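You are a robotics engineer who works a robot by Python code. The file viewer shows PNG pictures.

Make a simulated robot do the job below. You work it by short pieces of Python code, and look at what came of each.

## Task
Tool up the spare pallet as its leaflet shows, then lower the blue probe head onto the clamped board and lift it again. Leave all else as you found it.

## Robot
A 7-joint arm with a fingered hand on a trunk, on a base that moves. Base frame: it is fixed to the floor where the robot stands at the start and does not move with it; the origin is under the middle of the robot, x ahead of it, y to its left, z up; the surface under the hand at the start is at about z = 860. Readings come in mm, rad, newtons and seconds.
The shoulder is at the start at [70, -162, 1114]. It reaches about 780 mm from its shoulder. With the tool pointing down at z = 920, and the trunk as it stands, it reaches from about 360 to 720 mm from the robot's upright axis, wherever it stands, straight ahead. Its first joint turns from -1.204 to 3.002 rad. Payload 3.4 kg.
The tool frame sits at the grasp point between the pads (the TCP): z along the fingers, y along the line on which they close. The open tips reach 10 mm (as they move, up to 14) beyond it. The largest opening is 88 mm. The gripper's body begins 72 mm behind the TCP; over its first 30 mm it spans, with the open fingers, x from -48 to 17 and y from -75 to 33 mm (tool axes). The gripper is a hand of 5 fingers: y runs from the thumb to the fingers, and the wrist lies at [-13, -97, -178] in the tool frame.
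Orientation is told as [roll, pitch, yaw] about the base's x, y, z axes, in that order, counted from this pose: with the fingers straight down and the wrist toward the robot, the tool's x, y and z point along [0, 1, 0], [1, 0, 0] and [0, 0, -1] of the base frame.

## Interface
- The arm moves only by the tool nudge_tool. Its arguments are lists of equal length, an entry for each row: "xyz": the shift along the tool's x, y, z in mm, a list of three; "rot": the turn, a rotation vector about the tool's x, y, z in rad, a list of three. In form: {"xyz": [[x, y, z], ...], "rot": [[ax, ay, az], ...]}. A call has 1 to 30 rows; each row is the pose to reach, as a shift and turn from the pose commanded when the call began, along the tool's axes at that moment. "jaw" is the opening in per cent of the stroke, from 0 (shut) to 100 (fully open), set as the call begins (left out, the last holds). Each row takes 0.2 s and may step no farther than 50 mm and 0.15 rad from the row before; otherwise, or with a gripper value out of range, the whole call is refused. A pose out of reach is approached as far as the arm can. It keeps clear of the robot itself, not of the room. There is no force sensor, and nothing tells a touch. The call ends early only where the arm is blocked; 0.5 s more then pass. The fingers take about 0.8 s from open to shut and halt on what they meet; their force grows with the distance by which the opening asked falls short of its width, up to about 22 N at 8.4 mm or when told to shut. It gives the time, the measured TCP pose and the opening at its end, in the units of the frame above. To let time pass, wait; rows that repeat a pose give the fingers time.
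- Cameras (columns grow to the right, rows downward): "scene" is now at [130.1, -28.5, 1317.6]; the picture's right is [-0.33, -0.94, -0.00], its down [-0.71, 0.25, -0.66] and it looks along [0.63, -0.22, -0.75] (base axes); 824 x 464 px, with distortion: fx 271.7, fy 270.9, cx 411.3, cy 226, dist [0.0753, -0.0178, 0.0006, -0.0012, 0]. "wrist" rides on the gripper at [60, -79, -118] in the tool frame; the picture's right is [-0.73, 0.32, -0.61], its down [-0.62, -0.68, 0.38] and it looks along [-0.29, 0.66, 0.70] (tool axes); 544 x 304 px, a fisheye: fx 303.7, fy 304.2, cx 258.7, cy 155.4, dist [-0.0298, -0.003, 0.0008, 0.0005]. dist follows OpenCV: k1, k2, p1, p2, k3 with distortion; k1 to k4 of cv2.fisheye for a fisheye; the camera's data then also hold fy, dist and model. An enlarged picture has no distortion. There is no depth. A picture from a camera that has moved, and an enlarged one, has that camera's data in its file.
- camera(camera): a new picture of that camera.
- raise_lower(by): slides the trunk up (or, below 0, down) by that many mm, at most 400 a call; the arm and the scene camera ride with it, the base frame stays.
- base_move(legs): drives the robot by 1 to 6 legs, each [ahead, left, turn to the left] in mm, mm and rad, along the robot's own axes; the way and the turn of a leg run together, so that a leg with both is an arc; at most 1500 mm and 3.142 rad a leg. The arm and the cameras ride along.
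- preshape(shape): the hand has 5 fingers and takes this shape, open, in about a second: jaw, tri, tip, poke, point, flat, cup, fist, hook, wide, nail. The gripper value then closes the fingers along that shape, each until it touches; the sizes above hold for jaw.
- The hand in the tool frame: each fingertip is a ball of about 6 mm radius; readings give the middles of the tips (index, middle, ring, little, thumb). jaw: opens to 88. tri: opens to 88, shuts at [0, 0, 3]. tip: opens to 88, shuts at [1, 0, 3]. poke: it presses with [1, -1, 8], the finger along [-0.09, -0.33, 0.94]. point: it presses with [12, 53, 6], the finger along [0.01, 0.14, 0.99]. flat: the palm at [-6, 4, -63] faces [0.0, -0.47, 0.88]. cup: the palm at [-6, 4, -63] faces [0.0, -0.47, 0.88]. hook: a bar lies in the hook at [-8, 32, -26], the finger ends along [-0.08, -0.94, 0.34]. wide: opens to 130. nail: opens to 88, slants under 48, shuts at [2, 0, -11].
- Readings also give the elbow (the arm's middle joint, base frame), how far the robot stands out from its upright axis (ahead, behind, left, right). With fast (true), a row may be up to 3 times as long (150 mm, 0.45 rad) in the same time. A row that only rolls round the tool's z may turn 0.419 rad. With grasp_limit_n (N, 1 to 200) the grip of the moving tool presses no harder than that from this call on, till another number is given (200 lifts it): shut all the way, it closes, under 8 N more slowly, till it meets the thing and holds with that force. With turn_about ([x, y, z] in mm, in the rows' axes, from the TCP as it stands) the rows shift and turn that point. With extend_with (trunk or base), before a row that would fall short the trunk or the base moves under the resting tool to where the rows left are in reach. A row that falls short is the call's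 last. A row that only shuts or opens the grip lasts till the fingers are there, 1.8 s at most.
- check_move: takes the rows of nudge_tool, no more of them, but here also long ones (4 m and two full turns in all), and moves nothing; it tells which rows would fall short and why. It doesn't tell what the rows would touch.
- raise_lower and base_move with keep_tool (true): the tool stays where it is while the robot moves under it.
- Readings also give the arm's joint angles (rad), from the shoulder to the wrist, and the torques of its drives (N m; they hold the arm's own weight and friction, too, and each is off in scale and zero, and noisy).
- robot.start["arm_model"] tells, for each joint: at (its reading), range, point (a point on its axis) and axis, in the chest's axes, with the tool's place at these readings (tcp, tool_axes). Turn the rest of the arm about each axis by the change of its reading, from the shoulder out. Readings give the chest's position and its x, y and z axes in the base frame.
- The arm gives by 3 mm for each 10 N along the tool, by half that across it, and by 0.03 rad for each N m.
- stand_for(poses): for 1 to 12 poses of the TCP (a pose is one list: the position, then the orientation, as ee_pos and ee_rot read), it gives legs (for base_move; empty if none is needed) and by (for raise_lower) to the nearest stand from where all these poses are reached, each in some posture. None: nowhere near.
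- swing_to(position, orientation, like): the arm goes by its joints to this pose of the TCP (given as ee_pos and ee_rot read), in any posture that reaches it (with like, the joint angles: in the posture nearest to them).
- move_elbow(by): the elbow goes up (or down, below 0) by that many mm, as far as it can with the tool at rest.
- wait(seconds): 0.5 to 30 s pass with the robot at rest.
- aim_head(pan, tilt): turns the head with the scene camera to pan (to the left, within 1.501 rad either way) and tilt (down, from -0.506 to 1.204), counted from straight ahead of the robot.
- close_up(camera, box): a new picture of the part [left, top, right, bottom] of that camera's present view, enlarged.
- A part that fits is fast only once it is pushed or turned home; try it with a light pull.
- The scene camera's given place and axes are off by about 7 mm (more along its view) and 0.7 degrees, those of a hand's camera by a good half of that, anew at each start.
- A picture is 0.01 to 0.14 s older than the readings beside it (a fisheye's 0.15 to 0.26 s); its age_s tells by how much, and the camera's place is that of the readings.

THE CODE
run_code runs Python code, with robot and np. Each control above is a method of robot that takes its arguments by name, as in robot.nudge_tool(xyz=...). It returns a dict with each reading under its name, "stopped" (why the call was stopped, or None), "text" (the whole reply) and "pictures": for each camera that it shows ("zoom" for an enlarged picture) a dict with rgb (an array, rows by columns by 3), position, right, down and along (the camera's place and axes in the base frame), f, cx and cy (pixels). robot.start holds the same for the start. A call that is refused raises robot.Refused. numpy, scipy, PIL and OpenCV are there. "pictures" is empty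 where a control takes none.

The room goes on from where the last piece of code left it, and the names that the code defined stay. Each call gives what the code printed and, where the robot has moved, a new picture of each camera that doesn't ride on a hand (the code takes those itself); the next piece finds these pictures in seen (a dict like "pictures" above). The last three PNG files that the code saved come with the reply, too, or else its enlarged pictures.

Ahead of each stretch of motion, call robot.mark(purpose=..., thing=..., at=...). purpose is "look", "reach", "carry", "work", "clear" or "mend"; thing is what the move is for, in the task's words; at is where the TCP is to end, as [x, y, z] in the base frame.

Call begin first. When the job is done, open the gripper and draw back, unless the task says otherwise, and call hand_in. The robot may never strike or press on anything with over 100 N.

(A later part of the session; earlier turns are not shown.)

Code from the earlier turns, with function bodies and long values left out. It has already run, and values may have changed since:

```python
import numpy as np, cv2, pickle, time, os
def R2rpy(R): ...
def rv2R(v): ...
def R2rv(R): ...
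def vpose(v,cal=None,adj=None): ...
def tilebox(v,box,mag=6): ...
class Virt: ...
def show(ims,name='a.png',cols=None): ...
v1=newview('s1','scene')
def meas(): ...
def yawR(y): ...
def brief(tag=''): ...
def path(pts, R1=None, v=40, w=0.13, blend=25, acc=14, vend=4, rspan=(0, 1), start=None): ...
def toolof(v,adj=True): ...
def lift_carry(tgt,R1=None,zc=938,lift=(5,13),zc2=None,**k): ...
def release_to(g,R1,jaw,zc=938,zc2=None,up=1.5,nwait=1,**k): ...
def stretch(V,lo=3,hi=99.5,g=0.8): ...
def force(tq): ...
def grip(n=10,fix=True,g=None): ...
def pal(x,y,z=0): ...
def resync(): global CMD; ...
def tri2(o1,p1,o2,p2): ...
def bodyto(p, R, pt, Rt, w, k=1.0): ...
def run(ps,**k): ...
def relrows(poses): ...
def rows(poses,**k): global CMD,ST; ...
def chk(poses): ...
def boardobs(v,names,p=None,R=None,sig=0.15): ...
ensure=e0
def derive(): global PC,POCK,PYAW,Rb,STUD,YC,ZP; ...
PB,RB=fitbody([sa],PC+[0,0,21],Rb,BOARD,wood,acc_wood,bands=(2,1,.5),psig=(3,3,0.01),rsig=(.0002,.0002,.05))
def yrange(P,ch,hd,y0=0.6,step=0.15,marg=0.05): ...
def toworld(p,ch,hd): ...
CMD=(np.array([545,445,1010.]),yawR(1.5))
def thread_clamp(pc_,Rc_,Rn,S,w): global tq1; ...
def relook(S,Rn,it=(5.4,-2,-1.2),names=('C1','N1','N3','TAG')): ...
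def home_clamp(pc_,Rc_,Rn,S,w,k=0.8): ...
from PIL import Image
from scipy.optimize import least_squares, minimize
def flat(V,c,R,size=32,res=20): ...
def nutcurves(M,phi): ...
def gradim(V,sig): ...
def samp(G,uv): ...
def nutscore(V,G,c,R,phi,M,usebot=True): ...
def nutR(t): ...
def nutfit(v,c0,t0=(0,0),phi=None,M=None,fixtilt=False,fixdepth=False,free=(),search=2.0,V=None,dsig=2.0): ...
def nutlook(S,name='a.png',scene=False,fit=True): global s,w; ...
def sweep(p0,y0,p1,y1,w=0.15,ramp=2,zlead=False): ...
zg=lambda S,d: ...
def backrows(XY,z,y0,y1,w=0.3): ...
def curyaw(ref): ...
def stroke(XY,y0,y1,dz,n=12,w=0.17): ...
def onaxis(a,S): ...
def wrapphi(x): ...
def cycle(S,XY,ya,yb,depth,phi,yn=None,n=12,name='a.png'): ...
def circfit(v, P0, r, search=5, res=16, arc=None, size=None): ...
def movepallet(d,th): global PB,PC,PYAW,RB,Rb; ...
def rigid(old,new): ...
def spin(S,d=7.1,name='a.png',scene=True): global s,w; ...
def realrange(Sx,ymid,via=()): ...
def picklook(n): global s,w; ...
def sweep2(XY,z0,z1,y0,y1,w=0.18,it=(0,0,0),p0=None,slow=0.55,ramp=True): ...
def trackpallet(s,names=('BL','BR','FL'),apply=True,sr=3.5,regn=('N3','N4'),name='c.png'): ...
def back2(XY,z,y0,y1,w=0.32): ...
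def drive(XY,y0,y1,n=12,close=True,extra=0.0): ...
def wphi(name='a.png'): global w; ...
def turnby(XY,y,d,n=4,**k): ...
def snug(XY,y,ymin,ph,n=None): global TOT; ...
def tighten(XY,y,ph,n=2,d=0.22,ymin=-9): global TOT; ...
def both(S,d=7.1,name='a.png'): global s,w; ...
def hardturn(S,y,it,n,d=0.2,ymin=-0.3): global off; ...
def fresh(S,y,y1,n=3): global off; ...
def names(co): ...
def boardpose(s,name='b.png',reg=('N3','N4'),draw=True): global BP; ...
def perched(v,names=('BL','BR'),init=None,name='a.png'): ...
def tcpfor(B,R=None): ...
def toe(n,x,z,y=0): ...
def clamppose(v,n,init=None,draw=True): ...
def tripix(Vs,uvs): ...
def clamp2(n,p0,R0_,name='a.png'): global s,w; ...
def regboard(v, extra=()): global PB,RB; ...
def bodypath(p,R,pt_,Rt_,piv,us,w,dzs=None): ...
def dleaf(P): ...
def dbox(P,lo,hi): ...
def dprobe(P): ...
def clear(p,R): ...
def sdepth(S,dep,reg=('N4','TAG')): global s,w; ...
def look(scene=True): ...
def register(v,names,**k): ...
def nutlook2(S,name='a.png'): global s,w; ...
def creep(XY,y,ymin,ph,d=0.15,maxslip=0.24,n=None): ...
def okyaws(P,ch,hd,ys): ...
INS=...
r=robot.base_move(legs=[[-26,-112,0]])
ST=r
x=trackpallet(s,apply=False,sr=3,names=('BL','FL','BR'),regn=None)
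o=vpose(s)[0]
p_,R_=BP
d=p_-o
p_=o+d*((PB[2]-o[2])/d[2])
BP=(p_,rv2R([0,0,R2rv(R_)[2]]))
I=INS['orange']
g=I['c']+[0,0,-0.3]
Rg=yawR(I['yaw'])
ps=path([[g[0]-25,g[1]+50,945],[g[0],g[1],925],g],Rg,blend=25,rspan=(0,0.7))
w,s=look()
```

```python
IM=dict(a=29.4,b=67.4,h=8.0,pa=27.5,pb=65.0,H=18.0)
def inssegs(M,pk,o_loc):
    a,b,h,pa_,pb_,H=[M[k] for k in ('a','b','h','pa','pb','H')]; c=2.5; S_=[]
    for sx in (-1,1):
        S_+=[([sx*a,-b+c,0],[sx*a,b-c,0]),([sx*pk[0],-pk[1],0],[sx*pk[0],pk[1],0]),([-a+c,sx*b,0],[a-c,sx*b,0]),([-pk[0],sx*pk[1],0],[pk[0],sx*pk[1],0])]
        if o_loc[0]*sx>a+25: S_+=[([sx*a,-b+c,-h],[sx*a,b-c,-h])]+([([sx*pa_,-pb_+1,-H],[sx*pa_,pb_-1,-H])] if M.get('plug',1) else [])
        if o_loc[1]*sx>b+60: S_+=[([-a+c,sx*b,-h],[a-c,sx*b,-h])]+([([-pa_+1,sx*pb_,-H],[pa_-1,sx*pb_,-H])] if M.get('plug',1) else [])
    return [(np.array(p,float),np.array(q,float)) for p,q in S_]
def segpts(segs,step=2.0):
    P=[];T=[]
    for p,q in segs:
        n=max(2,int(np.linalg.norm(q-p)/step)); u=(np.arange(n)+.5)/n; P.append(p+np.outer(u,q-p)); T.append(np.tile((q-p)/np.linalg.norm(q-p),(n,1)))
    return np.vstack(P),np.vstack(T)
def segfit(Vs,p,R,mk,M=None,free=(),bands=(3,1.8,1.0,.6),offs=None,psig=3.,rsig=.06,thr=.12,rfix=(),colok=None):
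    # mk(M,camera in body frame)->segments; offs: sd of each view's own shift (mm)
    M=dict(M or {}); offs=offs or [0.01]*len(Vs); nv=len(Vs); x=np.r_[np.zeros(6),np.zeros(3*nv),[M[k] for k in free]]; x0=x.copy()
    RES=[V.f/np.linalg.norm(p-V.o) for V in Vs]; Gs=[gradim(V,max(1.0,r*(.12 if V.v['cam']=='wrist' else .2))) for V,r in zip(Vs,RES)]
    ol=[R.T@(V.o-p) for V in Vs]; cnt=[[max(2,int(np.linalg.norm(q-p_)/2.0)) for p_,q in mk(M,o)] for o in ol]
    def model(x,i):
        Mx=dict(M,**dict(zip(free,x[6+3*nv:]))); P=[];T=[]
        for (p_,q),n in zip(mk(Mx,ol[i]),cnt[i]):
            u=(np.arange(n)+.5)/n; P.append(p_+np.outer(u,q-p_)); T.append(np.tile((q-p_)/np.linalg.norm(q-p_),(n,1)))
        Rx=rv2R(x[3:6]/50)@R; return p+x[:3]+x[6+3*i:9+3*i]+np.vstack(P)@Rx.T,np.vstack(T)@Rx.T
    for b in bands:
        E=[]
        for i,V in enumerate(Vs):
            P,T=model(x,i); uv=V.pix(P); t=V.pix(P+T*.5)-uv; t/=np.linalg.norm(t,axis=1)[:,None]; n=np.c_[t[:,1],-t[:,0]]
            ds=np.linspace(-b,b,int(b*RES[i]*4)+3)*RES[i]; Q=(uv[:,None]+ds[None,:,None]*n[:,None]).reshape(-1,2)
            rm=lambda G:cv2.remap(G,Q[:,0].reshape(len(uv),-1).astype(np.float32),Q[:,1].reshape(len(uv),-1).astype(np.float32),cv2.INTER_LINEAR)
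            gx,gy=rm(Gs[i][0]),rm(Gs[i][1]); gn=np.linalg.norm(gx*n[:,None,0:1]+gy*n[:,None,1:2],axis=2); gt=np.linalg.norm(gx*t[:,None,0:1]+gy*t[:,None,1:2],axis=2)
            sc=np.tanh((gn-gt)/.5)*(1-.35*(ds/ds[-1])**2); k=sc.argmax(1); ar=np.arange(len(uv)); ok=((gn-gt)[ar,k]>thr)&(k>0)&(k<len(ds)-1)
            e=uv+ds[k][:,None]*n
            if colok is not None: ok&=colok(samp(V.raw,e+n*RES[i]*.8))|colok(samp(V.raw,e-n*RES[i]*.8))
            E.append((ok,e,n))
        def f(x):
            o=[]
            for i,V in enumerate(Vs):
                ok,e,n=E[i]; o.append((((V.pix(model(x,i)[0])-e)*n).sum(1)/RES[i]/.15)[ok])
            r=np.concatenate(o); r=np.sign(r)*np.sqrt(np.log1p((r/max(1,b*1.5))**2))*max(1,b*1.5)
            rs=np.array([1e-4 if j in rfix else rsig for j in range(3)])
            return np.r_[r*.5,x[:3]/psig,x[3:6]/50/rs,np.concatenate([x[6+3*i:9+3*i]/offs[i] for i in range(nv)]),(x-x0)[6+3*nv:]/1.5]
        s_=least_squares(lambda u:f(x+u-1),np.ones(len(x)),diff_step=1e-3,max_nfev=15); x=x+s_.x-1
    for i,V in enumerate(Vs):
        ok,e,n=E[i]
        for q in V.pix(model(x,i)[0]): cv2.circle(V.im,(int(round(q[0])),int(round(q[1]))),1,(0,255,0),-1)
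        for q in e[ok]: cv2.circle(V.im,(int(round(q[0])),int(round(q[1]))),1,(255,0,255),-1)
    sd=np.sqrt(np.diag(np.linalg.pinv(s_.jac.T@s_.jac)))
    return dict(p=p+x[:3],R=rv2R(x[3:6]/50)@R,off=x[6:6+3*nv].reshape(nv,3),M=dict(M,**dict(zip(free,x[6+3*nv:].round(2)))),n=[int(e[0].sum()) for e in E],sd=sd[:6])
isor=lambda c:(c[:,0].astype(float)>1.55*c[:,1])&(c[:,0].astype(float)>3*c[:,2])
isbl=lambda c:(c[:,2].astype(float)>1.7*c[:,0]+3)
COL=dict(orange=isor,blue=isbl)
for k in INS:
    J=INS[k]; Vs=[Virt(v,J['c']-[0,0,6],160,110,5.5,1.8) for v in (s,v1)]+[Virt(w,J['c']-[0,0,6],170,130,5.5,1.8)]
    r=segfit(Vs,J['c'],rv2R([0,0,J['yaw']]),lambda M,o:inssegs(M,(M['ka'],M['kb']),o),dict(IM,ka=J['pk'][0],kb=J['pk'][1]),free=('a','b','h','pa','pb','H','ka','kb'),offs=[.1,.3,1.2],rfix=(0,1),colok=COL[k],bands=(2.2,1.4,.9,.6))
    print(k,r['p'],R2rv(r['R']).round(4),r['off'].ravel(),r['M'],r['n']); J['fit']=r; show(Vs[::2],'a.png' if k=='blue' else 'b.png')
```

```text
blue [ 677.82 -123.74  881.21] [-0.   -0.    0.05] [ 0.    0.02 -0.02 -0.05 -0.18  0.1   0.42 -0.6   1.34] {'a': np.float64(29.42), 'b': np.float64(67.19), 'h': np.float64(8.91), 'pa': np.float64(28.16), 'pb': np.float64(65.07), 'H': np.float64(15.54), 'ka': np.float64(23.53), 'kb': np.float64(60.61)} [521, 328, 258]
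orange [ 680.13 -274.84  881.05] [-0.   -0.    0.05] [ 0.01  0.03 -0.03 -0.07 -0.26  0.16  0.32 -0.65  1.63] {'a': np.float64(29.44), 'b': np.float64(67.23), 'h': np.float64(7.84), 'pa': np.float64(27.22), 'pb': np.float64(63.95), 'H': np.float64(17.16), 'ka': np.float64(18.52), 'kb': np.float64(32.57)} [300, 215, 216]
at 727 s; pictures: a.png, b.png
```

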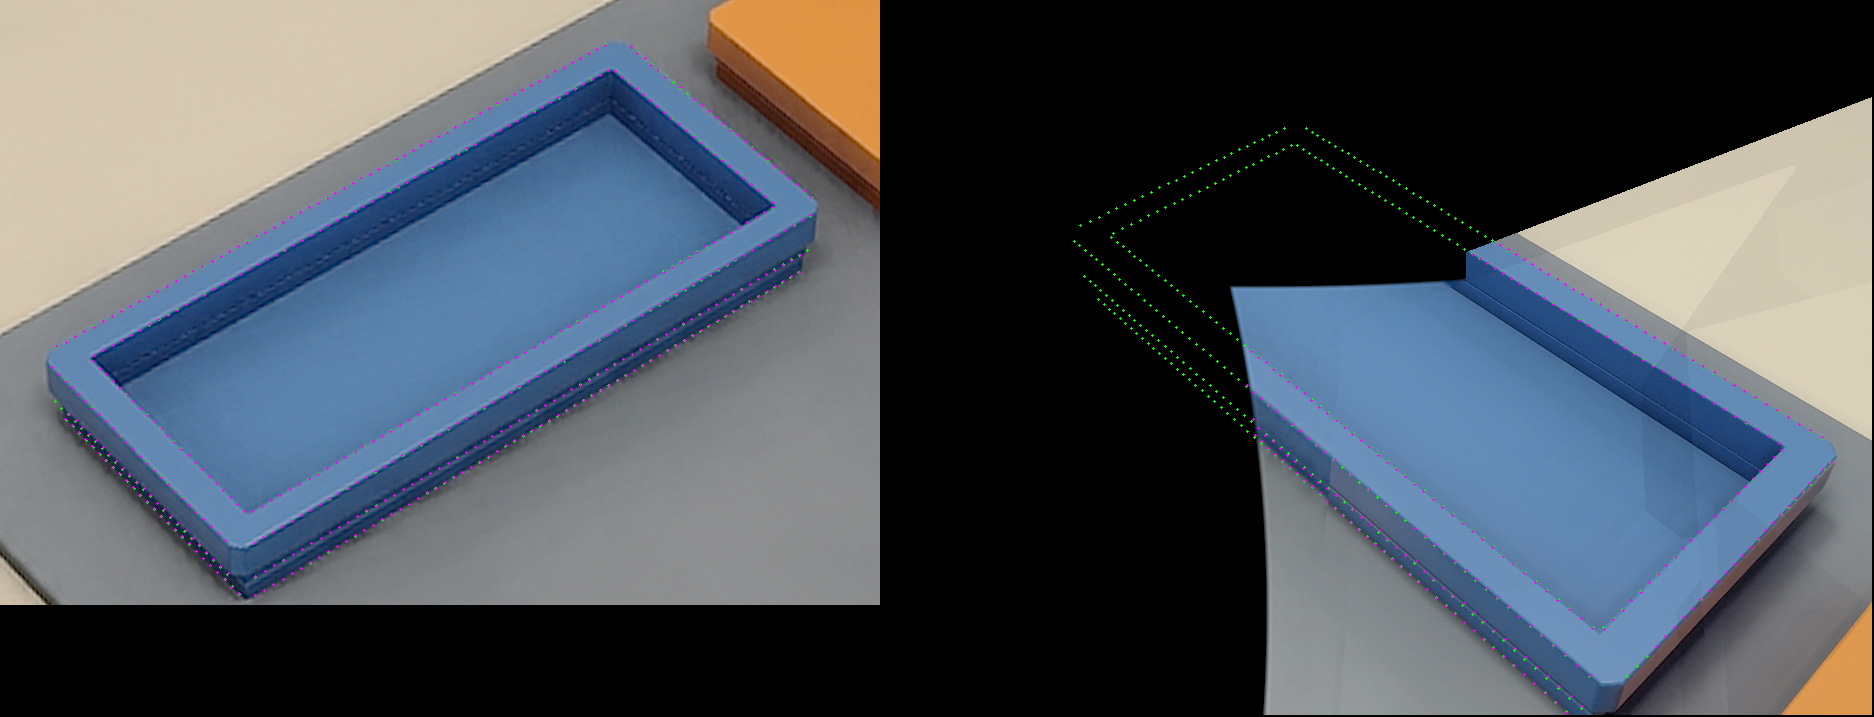

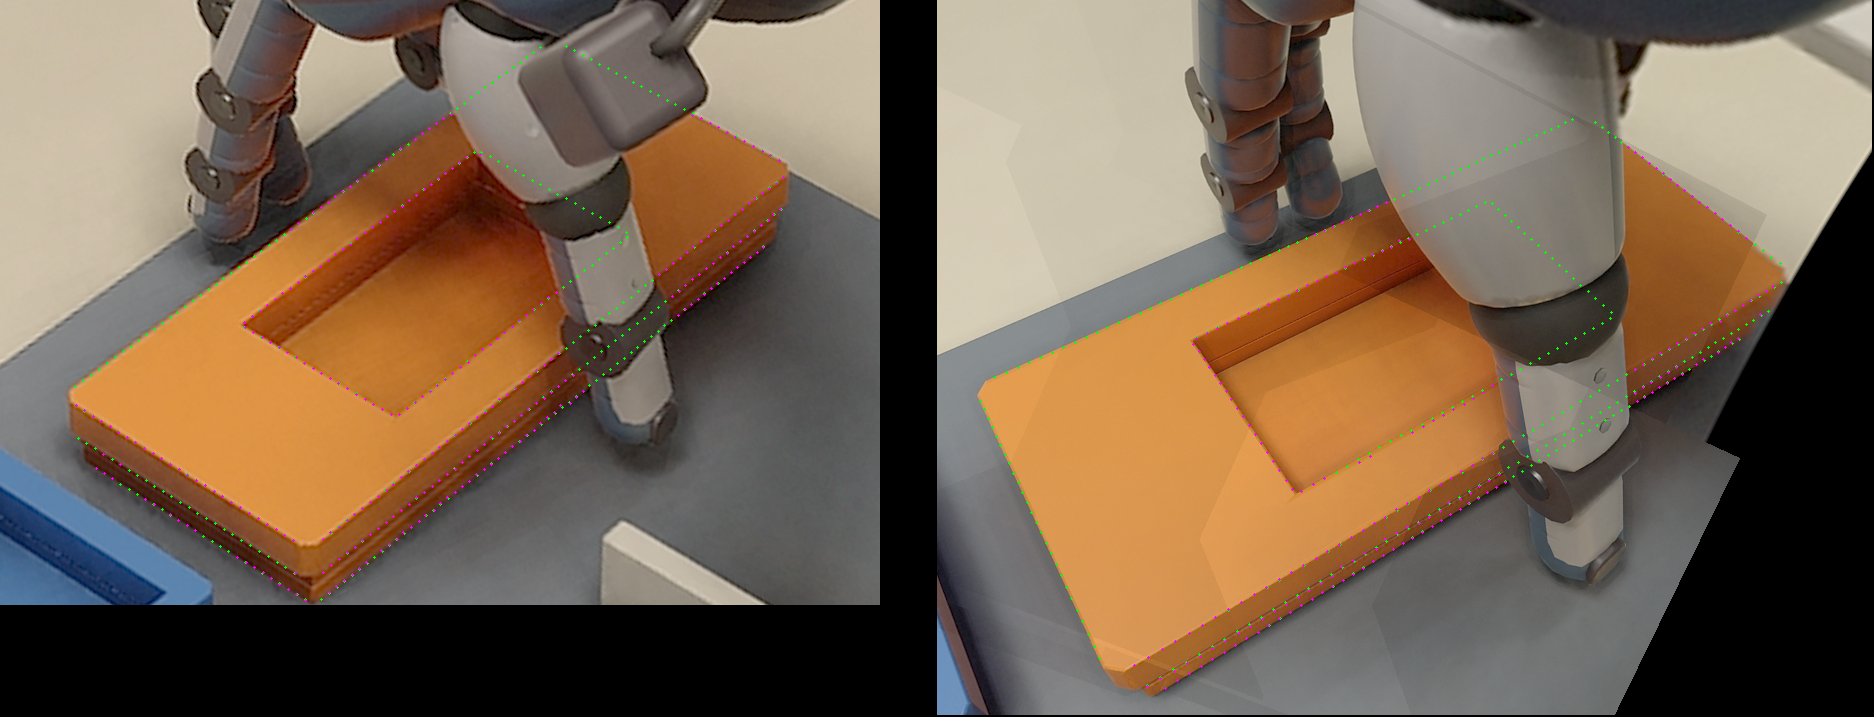

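```python
IM=dict(a=29.43,b=67.2,h=8.0,pa=27.5,pb=64.7,H=17.0)
for k in INS: INS[k]['c']=INS[k]['fit']['p']; INS[k]['yaw']=R2rv(INS[k]['fit']['R'])[2]
INS['blue']['pk']=(23.5,60.6); INS['orange']['pk']=(18.5,32.55)
print('true tool',toolof(w)[0]-I['fit']['off'][2],'insert',I['c'],I['yaw'])
grip(14,fix=False)
def inspose(k,p0,R0_,useS=True,name='a.png',offs=(0.1,1.0),plug=1):
    J=INS[k]; ensure(w,[p0+R0_@[0,40,-5],p0+R0_@[-20,-20,-5]],38,3); vs=[w]
    if useS: ensure(s,[p0-[0,0,8]],80); vs=[s,w]
    Vs=[Virt(v,p0-[0,0,6],170,125,5,1.6) for v in vs]
    r=segfit(Vs,p0,R0_,lambda M,o:inssegs(M,J['pk'],o),dict(IM,plug=plug),offs=list(offs[-len(vs):]),colok=COL[k],bands=(4,2.4,1.4,.9,.6)); r['V']=Vs; r['pw']=r['p']+r['off'][-1]
    pt,Rt=toolof(w); r['it']=Rt.T@(r['pw']-pt); r['Rit']=Rt.T@r['R']; return r
w,s=look(); register(s,[]); r=inspose('orange',I['c'],rv2R([0,0,I['yaw']])); print(r['p'],R2rv(r['R']).round(4),r['it'],r['n'])
WIN=dict(orange=BP[0]+BP[1]@[52.6,0,0],blue=BP[0]+BP[1]@[-52.6,0,0]); YW=R2rv(BP[1])[2]; print(WIN,YW)
Rg=yawR(YW+(R2rpy(CMD[1])[2]-R2rv(r['R'])[2])); tgt=WIN['orange']+[0,0,17+5]-Rg@r['it']+[-0.3,-0.5,0]
ps=lift_carry(tgt,Rg,zc=948,zc2=945); print(len(ps),tgt,min(clear(*q_)[0] for q_ in ps))
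robot.mark(purpose='carry',thing='orange insert',at=list(map(float,tgt)))
run(ps); brief('hover'); print(ST['fingertips'])
```

```text
true tool [ 680.   -274.26  881.68] insert [ 680.13 -274.84  881.05] 0.04990090251080785
grip t 728.8 pos [ 680.  -273.2  882.4] rot [0.004, -0.001, 0.05] err [0.4 1.7 1.1] rerr [ 4.05 -0.8  -1.  ] w 52.0 
[[6.5, 32.4, 2.8], [-7.1, 32.1, 2.9], [-21.1, -5.7, -51.1], [-30.3, -7.0, -56.1], [-0.4, -34.3, 1.9]]
[ 679.97 -275.77  879.95] [-0.   -0.    0.05] [-0.89 -0.21  2.  ] [334, 245]
{'orange': array([606.63, 149.94, 895.42]), 'blue': array([501.77, 141.42, 895.42])} 0.08108601337237241
18 [606.46 150.34 919.42] 100.50033550845731
hover t 733.5 pos [607.1 150.3 920.3] rot [0.002, -0.002, 0.081] err [ 0.64 -0.04  0.88] rerr [ 2.16 -1.83 -1.92] w 53.6 
[[7.2, 32.3, 3.8], [-7.5, 31.5, 2.9], [-21.6, -4.2, -54.4], [-31.1, -4.8, -59.2], [-1.5, -34.1, 3.3]]
at 734 s; pictures: scene, 2405_zoom.png, 2406_zoom.png, 2407_zoom.png
```

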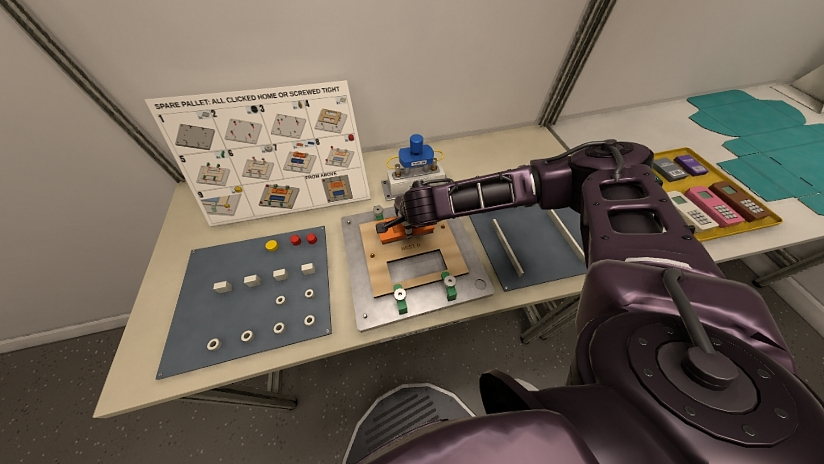

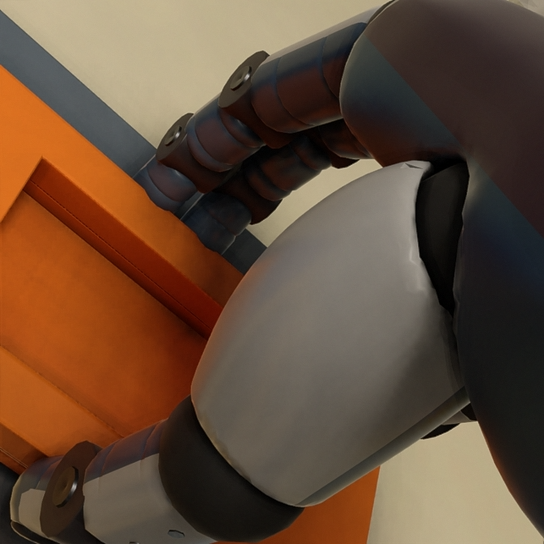

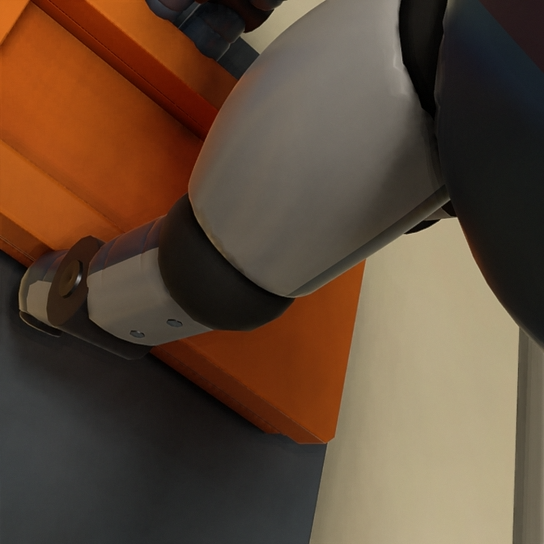

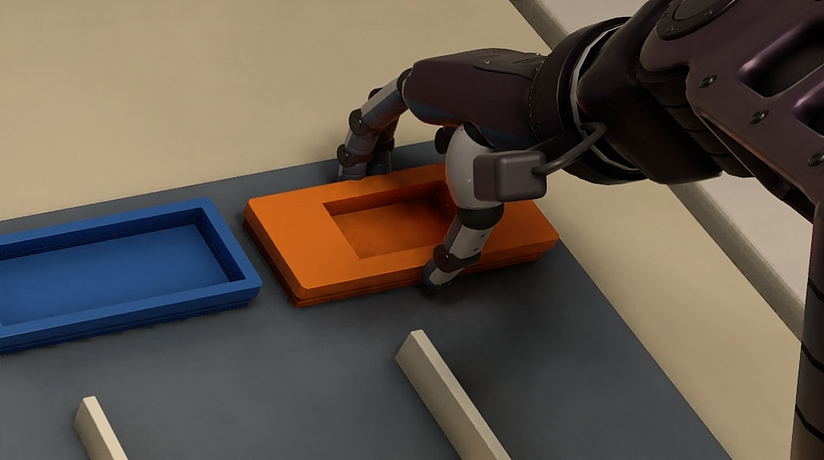

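```python
import inspect
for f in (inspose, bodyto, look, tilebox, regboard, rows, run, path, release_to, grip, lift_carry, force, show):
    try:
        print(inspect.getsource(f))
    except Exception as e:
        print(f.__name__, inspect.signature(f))
```

```text
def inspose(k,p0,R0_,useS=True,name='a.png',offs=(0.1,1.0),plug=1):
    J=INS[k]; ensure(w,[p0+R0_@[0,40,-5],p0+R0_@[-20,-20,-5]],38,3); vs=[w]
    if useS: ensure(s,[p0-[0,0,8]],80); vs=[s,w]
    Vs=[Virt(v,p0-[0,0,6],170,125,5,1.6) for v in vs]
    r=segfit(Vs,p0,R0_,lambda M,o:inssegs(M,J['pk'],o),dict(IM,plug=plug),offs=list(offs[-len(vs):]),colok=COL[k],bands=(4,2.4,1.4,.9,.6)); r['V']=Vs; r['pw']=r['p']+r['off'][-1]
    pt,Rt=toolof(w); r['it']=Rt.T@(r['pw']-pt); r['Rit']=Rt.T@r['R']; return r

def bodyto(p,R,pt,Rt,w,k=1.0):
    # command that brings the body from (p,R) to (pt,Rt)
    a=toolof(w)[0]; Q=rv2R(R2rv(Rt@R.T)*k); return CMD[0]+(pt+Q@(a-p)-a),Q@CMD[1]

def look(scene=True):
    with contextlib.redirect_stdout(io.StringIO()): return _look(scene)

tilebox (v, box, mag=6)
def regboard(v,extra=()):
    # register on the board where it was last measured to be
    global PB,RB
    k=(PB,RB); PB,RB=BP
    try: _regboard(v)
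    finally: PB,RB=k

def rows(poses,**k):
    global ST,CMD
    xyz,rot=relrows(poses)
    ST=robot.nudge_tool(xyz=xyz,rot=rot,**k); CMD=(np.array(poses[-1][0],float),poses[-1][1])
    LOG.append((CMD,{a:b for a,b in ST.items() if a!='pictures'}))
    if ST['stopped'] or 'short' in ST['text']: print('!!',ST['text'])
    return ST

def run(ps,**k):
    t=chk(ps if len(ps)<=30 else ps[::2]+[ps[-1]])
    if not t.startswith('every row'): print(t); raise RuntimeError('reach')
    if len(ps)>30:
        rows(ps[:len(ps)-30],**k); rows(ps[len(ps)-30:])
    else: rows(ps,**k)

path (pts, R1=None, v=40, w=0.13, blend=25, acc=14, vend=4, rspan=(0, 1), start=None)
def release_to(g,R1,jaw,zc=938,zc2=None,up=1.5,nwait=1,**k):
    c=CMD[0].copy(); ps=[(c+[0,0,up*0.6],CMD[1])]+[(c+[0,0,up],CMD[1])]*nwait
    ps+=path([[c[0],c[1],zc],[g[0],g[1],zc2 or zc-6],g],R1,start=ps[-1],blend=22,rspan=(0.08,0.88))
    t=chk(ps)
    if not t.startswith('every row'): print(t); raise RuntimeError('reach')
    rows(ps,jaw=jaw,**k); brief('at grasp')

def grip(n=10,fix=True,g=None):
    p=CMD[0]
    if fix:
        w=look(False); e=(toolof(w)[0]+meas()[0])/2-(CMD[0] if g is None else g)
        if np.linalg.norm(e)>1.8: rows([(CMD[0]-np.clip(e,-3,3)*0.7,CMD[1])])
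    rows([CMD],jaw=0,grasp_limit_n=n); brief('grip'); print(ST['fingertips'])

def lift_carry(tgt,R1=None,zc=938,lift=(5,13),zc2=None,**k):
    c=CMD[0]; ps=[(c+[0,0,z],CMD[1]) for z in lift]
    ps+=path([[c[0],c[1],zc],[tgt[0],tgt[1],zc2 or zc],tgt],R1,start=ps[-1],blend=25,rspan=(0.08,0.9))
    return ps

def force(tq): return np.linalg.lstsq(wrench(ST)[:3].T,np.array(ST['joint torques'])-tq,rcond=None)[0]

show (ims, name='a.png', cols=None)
at 734 s; pictures: none, as the robot has not moved
```

```python
w,s=look(); register(s,[]); tilebox(w,[0,20,300,300],mag=3.5); regboard(w)
print(BP, WIN)
p,Rt=meas(); print(p,R2rpy(Rt), toolof(w)[0])
p0=p+Rt@np.array([-0.9,-0.2,1.0]); 
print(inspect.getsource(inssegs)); print(INS['orange'])
from PIL import Image
Image.fromarray(w['rgb'] if isinstance(w,dict) else w.rgb).resize((1088,608)).save('w.png')
```

```text
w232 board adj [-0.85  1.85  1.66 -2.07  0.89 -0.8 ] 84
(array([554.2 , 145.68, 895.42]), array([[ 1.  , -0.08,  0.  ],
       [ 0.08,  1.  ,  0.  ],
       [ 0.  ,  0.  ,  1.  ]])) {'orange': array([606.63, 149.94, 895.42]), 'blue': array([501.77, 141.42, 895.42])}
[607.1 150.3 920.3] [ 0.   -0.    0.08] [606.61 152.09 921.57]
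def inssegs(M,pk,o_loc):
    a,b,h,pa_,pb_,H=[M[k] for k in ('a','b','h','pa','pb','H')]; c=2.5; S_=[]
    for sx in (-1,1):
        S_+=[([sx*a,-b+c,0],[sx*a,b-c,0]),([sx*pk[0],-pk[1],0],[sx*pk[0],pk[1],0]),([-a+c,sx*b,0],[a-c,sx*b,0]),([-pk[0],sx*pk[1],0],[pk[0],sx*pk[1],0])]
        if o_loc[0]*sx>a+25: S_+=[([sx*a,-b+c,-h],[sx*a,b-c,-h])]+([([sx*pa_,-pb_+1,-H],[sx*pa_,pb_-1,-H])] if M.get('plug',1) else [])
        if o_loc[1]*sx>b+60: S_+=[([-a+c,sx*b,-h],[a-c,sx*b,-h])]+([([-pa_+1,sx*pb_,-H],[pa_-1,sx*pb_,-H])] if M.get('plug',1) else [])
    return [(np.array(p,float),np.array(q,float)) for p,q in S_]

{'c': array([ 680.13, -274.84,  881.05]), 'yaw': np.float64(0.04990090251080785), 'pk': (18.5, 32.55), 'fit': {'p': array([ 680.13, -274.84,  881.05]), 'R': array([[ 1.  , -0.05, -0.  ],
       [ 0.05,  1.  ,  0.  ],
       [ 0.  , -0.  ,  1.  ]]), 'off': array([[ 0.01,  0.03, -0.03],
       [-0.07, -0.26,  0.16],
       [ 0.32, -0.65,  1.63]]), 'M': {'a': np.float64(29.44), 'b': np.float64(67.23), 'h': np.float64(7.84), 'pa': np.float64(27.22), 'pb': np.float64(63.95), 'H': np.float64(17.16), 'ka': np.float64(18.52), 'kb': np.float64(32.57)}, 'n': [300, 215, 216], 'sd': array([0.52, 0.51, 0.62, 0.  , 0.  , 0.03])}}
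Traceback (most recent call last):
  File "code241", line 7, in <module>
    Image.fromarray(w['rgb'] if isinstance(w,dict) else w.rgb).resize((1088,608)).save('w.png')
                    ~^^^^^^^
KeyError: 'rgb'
at 734 s; pictures: 2422_zoom.png, 2423_zoom.png, 2424_zoom.png
```

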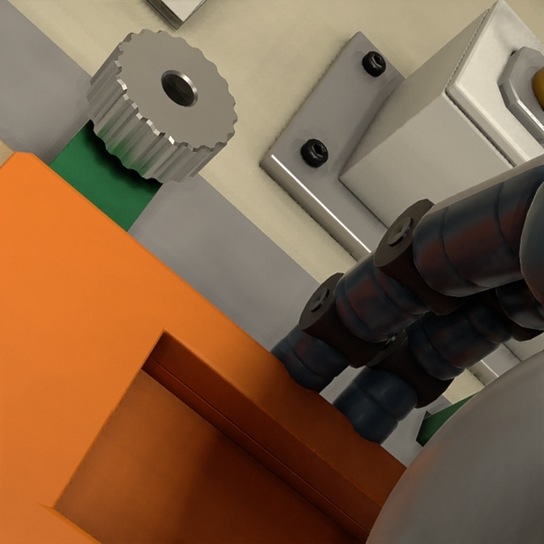

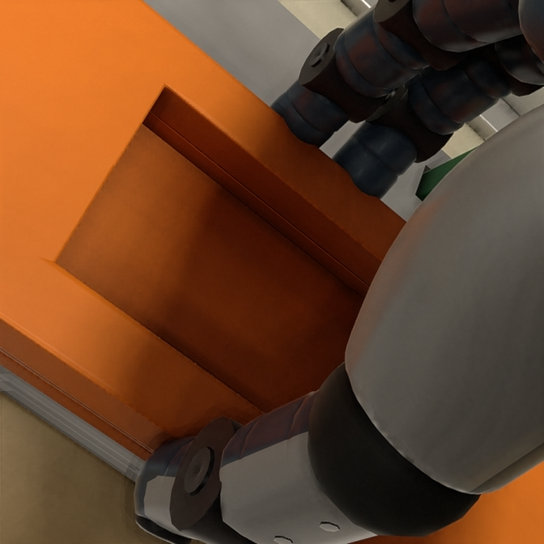

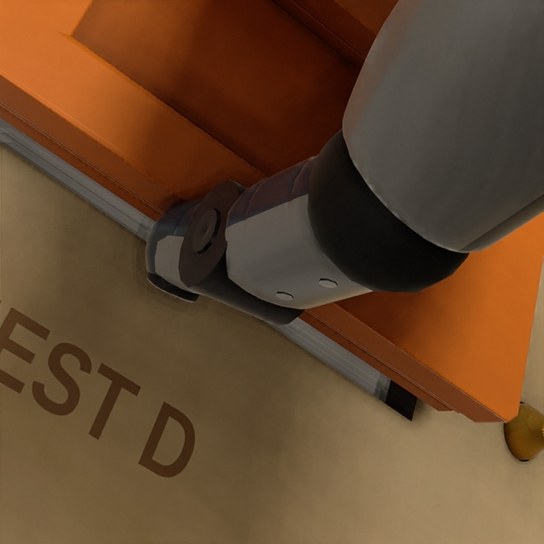

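```python
R0_=np.array([[np.cos(YW),-np.sin(YW),0],[np.sin(YW),np.cos(YW),0],[0,0,1]])
r=inspose('orange',p0,R0_)
print(r['p'],r['pw'],R2rv(r['R']@R0_.T),r['it'],r['off'],r['n'],r['sd'])
print('err',R0_.T@(r['p']-WIN['orange']),R0_.T@(r['pw']-WIN['orange']))
show(r['V'],'a.png')
```

```text
[606.61 150.26 918.12] [606.68 150.48 918.65] [-0.01 -0.    0.01] [-1.61 -0.06  2.92] [[-0.   -0.   -0.01]
 [ 0.06  0.22  0.53]] [202, 163] [0.49 0.16 0.75 0.26 0.12 0.15]
err [ 0.01  0.32 22.69] [ 0.09  0.54 23.23]
at 734 s; pictures: a.png
```

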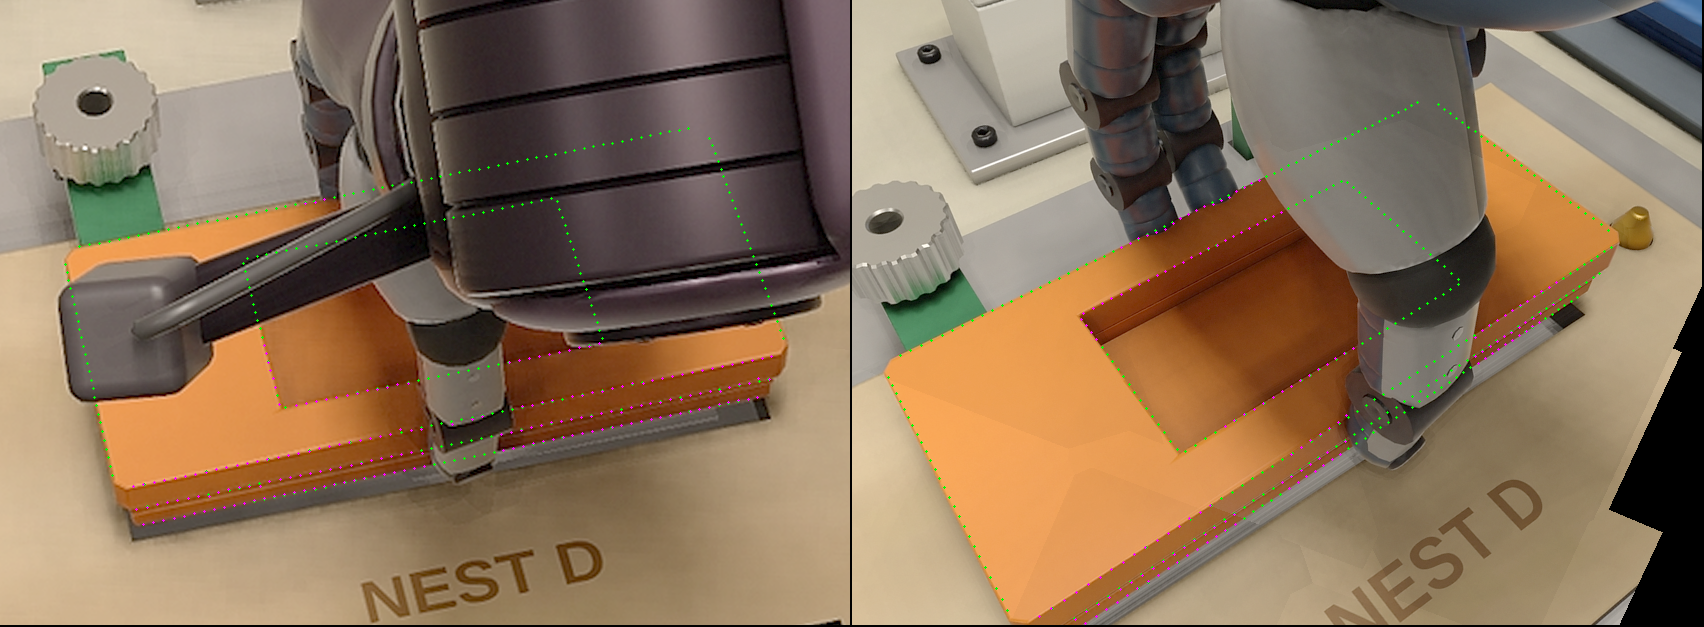

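```python
print(np.round(R2rv(r['R']@R0_.T)*1000,1))
# draw window edges in both views
V=[Virt(v,WIN['orange']+R0_@[-20,0,0],170,90,6,1.6) if False else None for v in (s,w)]
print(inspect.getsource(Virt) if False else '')
print([m for m in dir(r['V'][0]) if not m.startswith('_')])
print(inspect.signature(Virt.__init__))
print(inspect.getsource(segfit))
```

```text
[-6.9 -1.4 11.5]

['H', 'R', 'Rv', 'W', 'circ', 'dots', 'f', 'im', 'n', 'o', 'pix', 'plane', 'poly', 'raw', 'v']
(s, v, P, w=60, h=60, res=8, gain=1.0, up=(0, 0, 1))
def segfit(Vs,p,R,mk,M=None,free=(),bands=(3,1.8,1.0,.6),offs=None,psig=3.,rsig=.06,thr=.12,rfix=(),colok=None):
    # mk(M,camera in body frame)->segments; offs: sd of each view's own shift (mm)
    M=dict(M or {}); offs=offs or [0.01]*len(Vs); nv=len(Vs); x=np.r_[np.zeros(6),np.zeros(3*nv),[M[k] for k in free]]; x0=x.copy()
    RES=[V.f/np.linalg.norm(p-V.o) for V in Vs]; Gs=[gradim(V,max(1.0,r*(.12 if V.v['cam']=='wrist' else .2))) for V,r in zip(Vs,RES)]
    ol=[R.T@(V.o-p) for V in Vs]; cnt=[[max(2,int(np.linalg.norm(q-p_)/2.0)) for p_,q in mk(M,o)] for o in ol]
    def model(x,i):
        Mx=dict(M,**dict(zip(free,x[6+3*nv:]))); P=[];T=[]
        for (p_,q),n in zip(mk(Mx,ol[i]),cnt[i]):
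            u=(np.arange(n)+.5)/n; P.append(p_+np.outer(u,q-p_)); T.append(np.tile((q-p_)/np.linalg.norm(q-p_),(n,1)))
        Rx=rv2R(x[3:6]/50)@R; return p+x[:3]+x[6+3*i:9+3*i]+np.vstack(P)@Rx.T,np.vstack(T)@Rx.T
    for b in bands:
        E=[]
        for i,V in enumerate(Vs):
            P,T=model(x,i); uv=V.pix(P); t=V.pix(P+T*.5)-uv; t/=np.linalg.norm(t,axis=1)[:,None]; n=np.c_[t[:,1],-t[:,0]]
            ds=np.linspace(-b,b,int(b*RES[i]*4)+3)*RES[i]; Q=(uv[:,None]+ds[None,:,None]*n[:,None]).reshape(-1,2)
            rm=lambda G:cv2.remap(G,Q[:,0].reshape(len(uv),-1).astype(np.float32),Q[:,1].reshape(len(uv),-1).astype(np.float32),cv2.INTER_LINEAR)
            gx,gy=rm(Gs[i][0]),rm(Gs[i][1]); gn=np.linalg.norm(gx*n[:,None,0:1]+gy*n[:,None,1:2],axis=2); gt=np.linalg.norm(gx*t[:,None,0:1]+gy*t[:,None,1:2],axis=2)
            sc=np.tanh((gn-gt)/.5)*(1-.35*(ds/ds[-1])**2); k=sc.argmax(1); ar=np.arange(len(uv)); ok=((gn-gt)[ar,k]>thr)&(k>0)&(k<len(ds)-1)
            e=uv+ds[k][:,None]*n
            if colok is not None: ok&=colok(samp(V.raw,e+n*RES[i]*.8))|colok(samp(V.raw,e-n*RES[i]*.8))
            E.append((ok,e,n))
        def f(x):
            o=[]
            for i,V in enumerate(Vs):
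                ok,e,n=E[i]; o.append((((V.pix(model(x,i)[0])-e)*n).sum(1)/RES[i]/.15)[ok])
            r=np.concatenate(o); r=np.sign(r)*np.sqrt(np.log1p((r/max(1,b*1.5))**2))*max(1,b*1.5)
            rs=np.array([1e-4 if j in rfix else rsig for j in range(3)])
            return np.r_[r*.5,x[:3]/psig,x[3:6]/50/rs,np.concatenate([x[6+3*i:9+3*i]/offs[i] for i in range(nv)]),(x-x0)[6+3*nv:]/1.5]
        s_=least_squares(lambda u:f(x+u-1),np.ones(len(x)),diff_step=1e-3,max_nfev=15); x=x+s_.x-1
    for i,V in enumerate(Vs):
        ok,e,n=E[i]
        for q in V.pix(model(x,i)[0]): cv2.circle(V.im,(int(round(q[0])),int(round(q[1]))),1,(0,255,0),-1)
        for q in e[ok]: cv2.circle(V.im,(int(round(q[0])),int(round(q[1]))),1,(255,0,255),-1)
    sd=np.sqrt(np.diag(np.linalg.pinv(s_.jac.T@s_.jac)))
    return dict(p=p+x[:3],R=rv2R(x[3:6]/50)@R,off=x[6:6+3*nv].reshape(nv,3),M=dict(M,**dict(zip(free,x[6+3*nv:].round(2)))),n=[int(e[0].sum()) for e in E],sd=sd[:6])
at 734 s; pictures: none, as the robot has not moved
```

```python
tq=np.array(ST['joint torques'])
pm=(r['p']+r['pw'])/2
robot.mark(purpose='carry',thing='orange insert into the far window',at=[606.5,150,906])
ps=[bodyto(pm,r['R'],WIN['orange']+[0,0,h],R0_,w) for h in (21,19,17,15,12.5,10.5)]
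print(ps[0][0],ps[-1][0])
rows(ps); brief('in'); print(force(tq))
w,s=look(); register(s,[]); tilebox(w,[0,20,300,300],mag=3.5); regboard(w)
r=inspose('orange',WIN['orange']+[0,0,10.5],R0_)
print('err',R0_.T@(r['p']-WIN['orange']),R0_.T@(r['pw']-WIN['orange']),np.round(R2rv(r['R']@R0_.T)*1000,1),r['it'])
show(r['V'],'a.png')
```

```text
[606.47 149.89 917.47] [606.47 149.89 906.97]
in t 734.9 pos [606.3 150.5 911.1] rot [0.002, -0.002, 0.07] err [-0.17  0.61  4.13] rerr [-4.82 -3.25 -1.43] w 49.3 
[ 0.99  1.62 -5.73]
w233 board adj [-1.97  1.32 -0.56 -1.34  0.69 -1.1 ] 76
err [ 3.31 -1.19  8.71] [ 1.23 -0.79  6.88] [ -49.1 -165.3  -26.2] [-1.3   1.71  7.99]
at 735 s; pictures: scene, a.png
```

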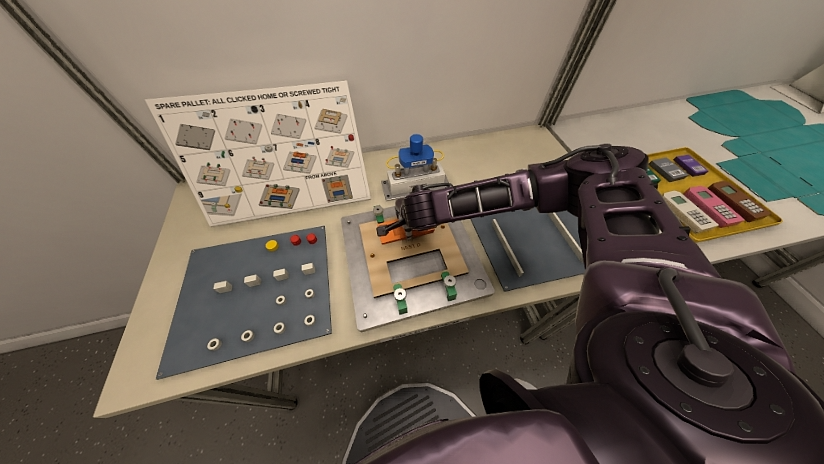

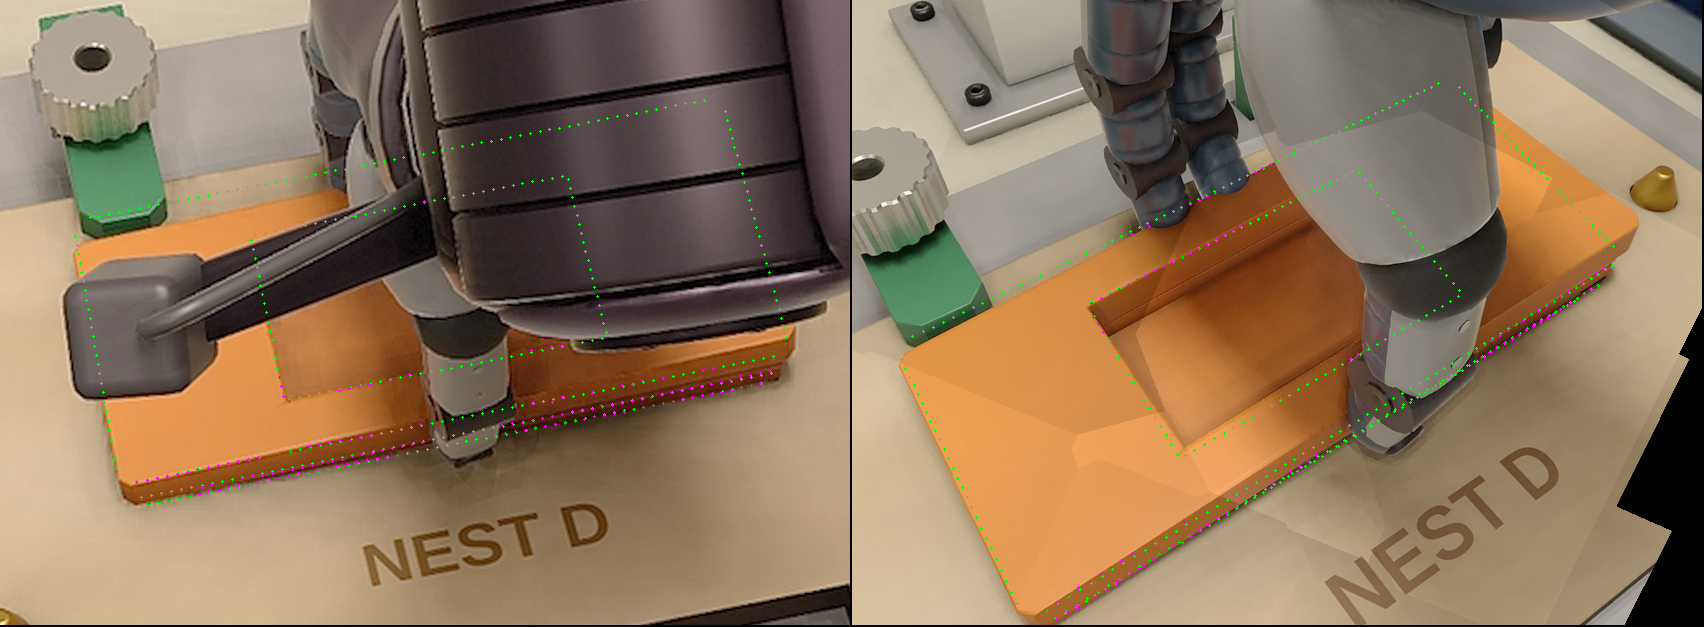

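```python
best=[]
for ry in (0.05,0.12,0.2):
  for h in (10,13):
    Rg=R0_@rv2R([0,ry,0])
    r=inspose('orange',WIN['orange']+[0,0,h],Rg)
    print(ry,h,'err',R0_.T@(r['p']-WIN['orange']),R0_.T@(r['pw']-WIN['orange']),np.round(R2rv(R0_.T@r['R'])*1000,1),r['n'])
    best.append((sum(r['n']),len(best),r))
r=max(best)[2]
show(r['V'],'a.png'); print(ST['fingertips'])
```

```text
0.05 10 err [-0.4  -0.37 12.84] [-0.9  -0.29 13.04] [-69.    4.3  -4.5] [158, 145]
0.05 13 err [-0.61 -0.38 13.18] [-1.02 -0.33 13.25] [-66.2   5.9  -2.9] [160, 144]
0.12 10 err [-0.48 -0.3  12.92] [-1.01 -0.24 13.22] [-71.7   6.8  -6.3] [161, 146]
0.12 13 err [ 0.89 -1.07 11.63] [ 0.21 -0.16 11.11] [-151.5  -33.   -57.6] [158, 114]
0.2 10 err [13.24 -2.55 -6.73] [ 10.94  -2.73 -11.18] [-41.1  67.  -32.9] [138, 131]
0.2 13 err [ 3.05 -0.65 10.14] [ 2.01 -0.61  9.12] [-27.   35.4 -22.7] [128, 126]
[[6.6, 31.2, 3.8], [-7.8, 30.8, 2.3], [-21.9, -4.2, -54.8], [-31.1, -4.8, -59.2], [-1.7, -32.7, 3.1]]
at 735 s; pictures: a.png
```

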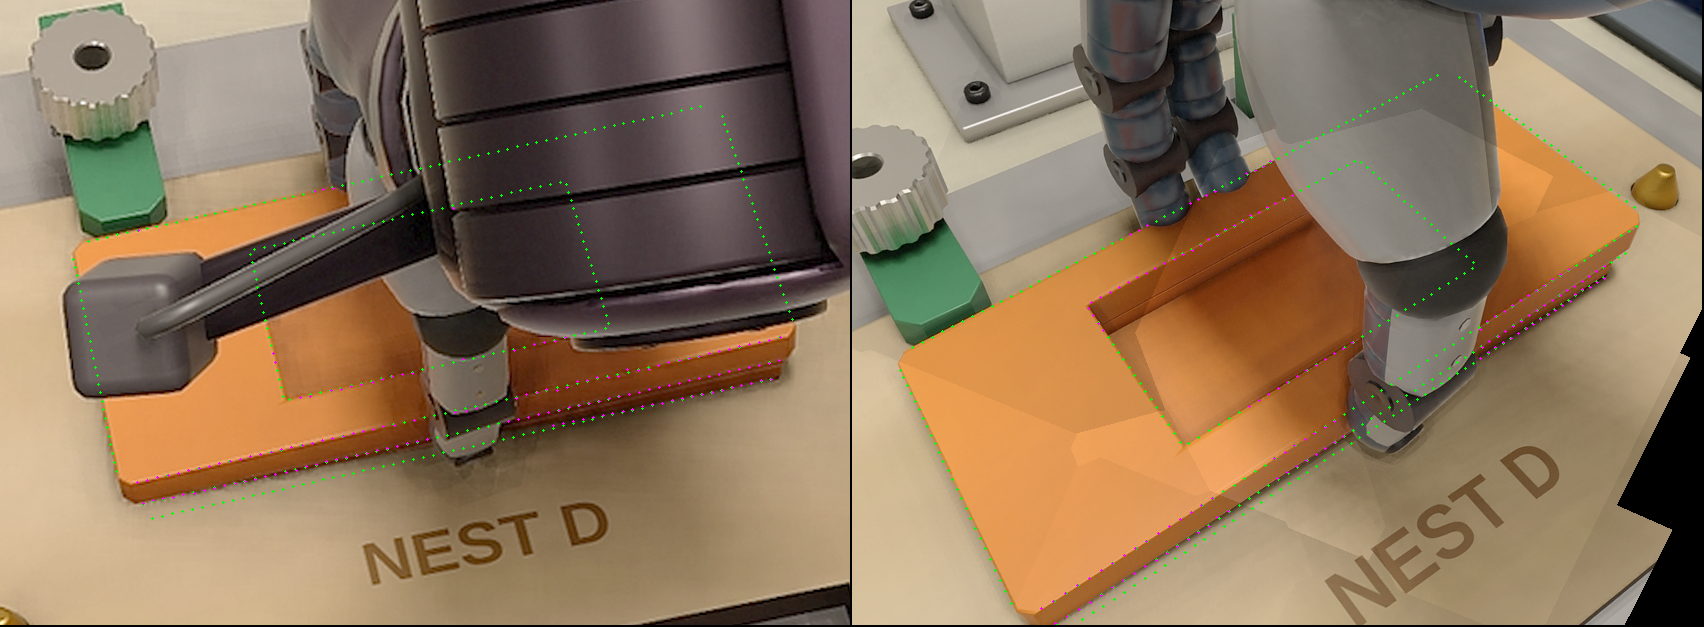

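```python
pe=WIN['orange']+R0_@[-27,-65,3]; pf=WIN['orange']+R0_@[29,0,12]
ensure(w,[pe,pf],20,6); ensure(s,[pe],20,6)
V=[Virt(w,pe,40,35,14,1.8),Virt(s,pe,40,35,14,1.8),Virt(w,pf,45,35,14,1.8)]
show(V,'a.png')
```

```text
at 735 s; pictures: a.png
```

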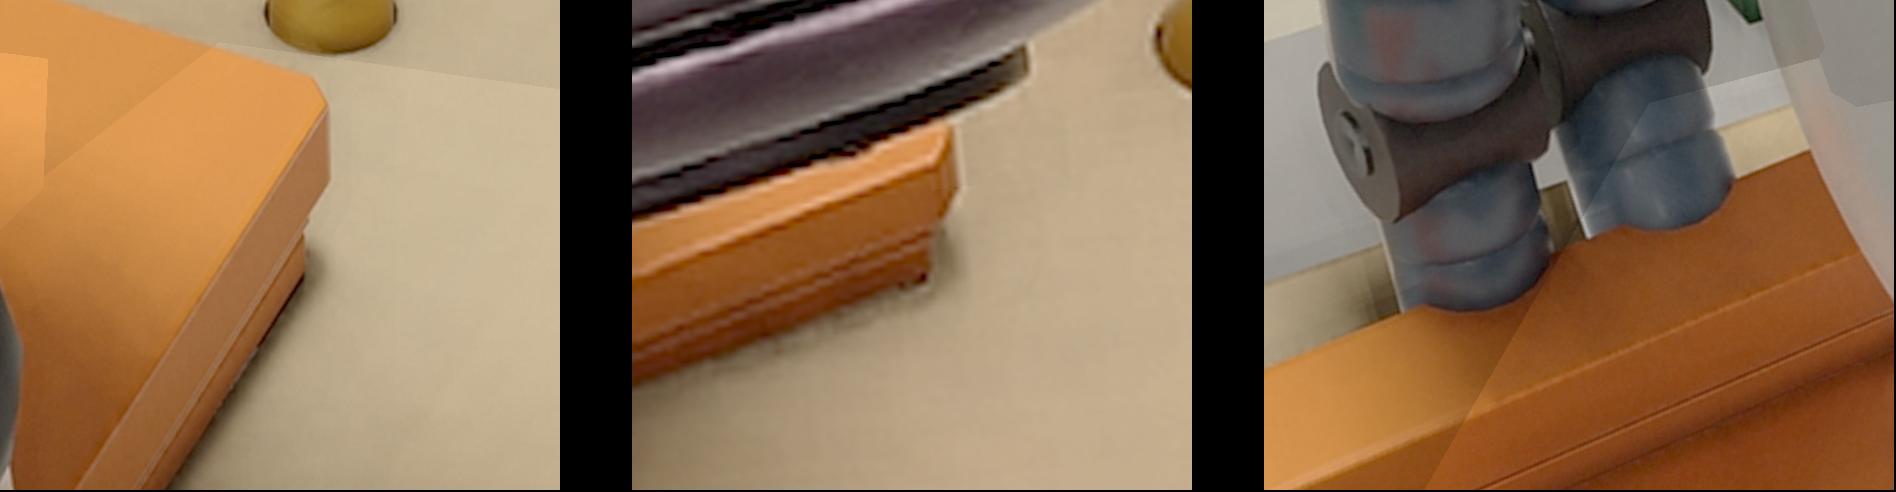

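```python
robot.mark(purpose='mend',thing='orange insert into the far window',at=[607.2,151.2,907])
c=CMD[0].copy(); d=R0_@[0.8,1.3,0]; R1=R0_@R0_.T@yawR(0.074)
rows([(c+d*0.3+[0,0,2.5],R1),(c+d+[0,0,2.5],R1),(c+d+[0,0,1.2],R1),(c+d,R1)]); brief('in'); print(force(tq))
w,s=look(); register(s,[]); tilebox(w,[0,20,300,300],mag=3.5); regboard(w)
def bestins(k,hs=(9,12),rxs=(0,-.06,.06),plug=0):
    b=[]
    for h in hs:
        for rx in rxs:
            r=inspose(k,WIN[k]+[0,0,h],R0_@rv2R([rx,0,0]),plug=plug); b.append((sum(r['n']),len(b),r))
            print(h,rx,'err',R0_.T@(r['p']-WIN[k]),R0_.T@(r['pw']-WIN[k]),np.round(R2rv(R0_.T@r['R'])*1000,1),r['n'])
    return max(b)[2]
r=bestins('orange'); show(r['V'],'a.png')
```

```text
in t 736.0 pos [606.2 150.8 906.9] rot [0.004, 0.002, 0.071] err [-0.96 -0.45 -0.07] rerr [ 3.84  2.28 -3.  ] w 49.3 
[ 0.79  1.9  -1.28]
w234 board adj [-0.09  0.29  2.22 -2.4   0.35 -1.93] 77
9 0 err [-0.86  0.5  11.08] [-0.3   0.59 11.27] [-5.3 11.  -5.8] [134, 134]
9 -0.06 err [-0.9   0.5  11.07] [-0.37  0.63 11.38] [-6.3 11.7 -5.4] [134, 129]
9 0.06 err [-0.74  0.43 10.93] [-0.27  0.47 11.25] [-5.3 12.4 -6.8] [135, 134]
12 0 err [-0.84  0.48 11.08] [-0.26  0.54 11.24] [-8.9 12.4 -8.2] [134, 130]
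12 -0.06 err [-0.76  0.39 11.03] [-0.23  0.5  11.2 ] [-17.6   9.6 -11.6] [137, 132]
12 0.06 err [-0.66  0.56 10.93] [-0.16  0.56 11.04] [-0.1 11.9 -4.2] [141, 133]
at 736 s; pictures: scene, a.png
```

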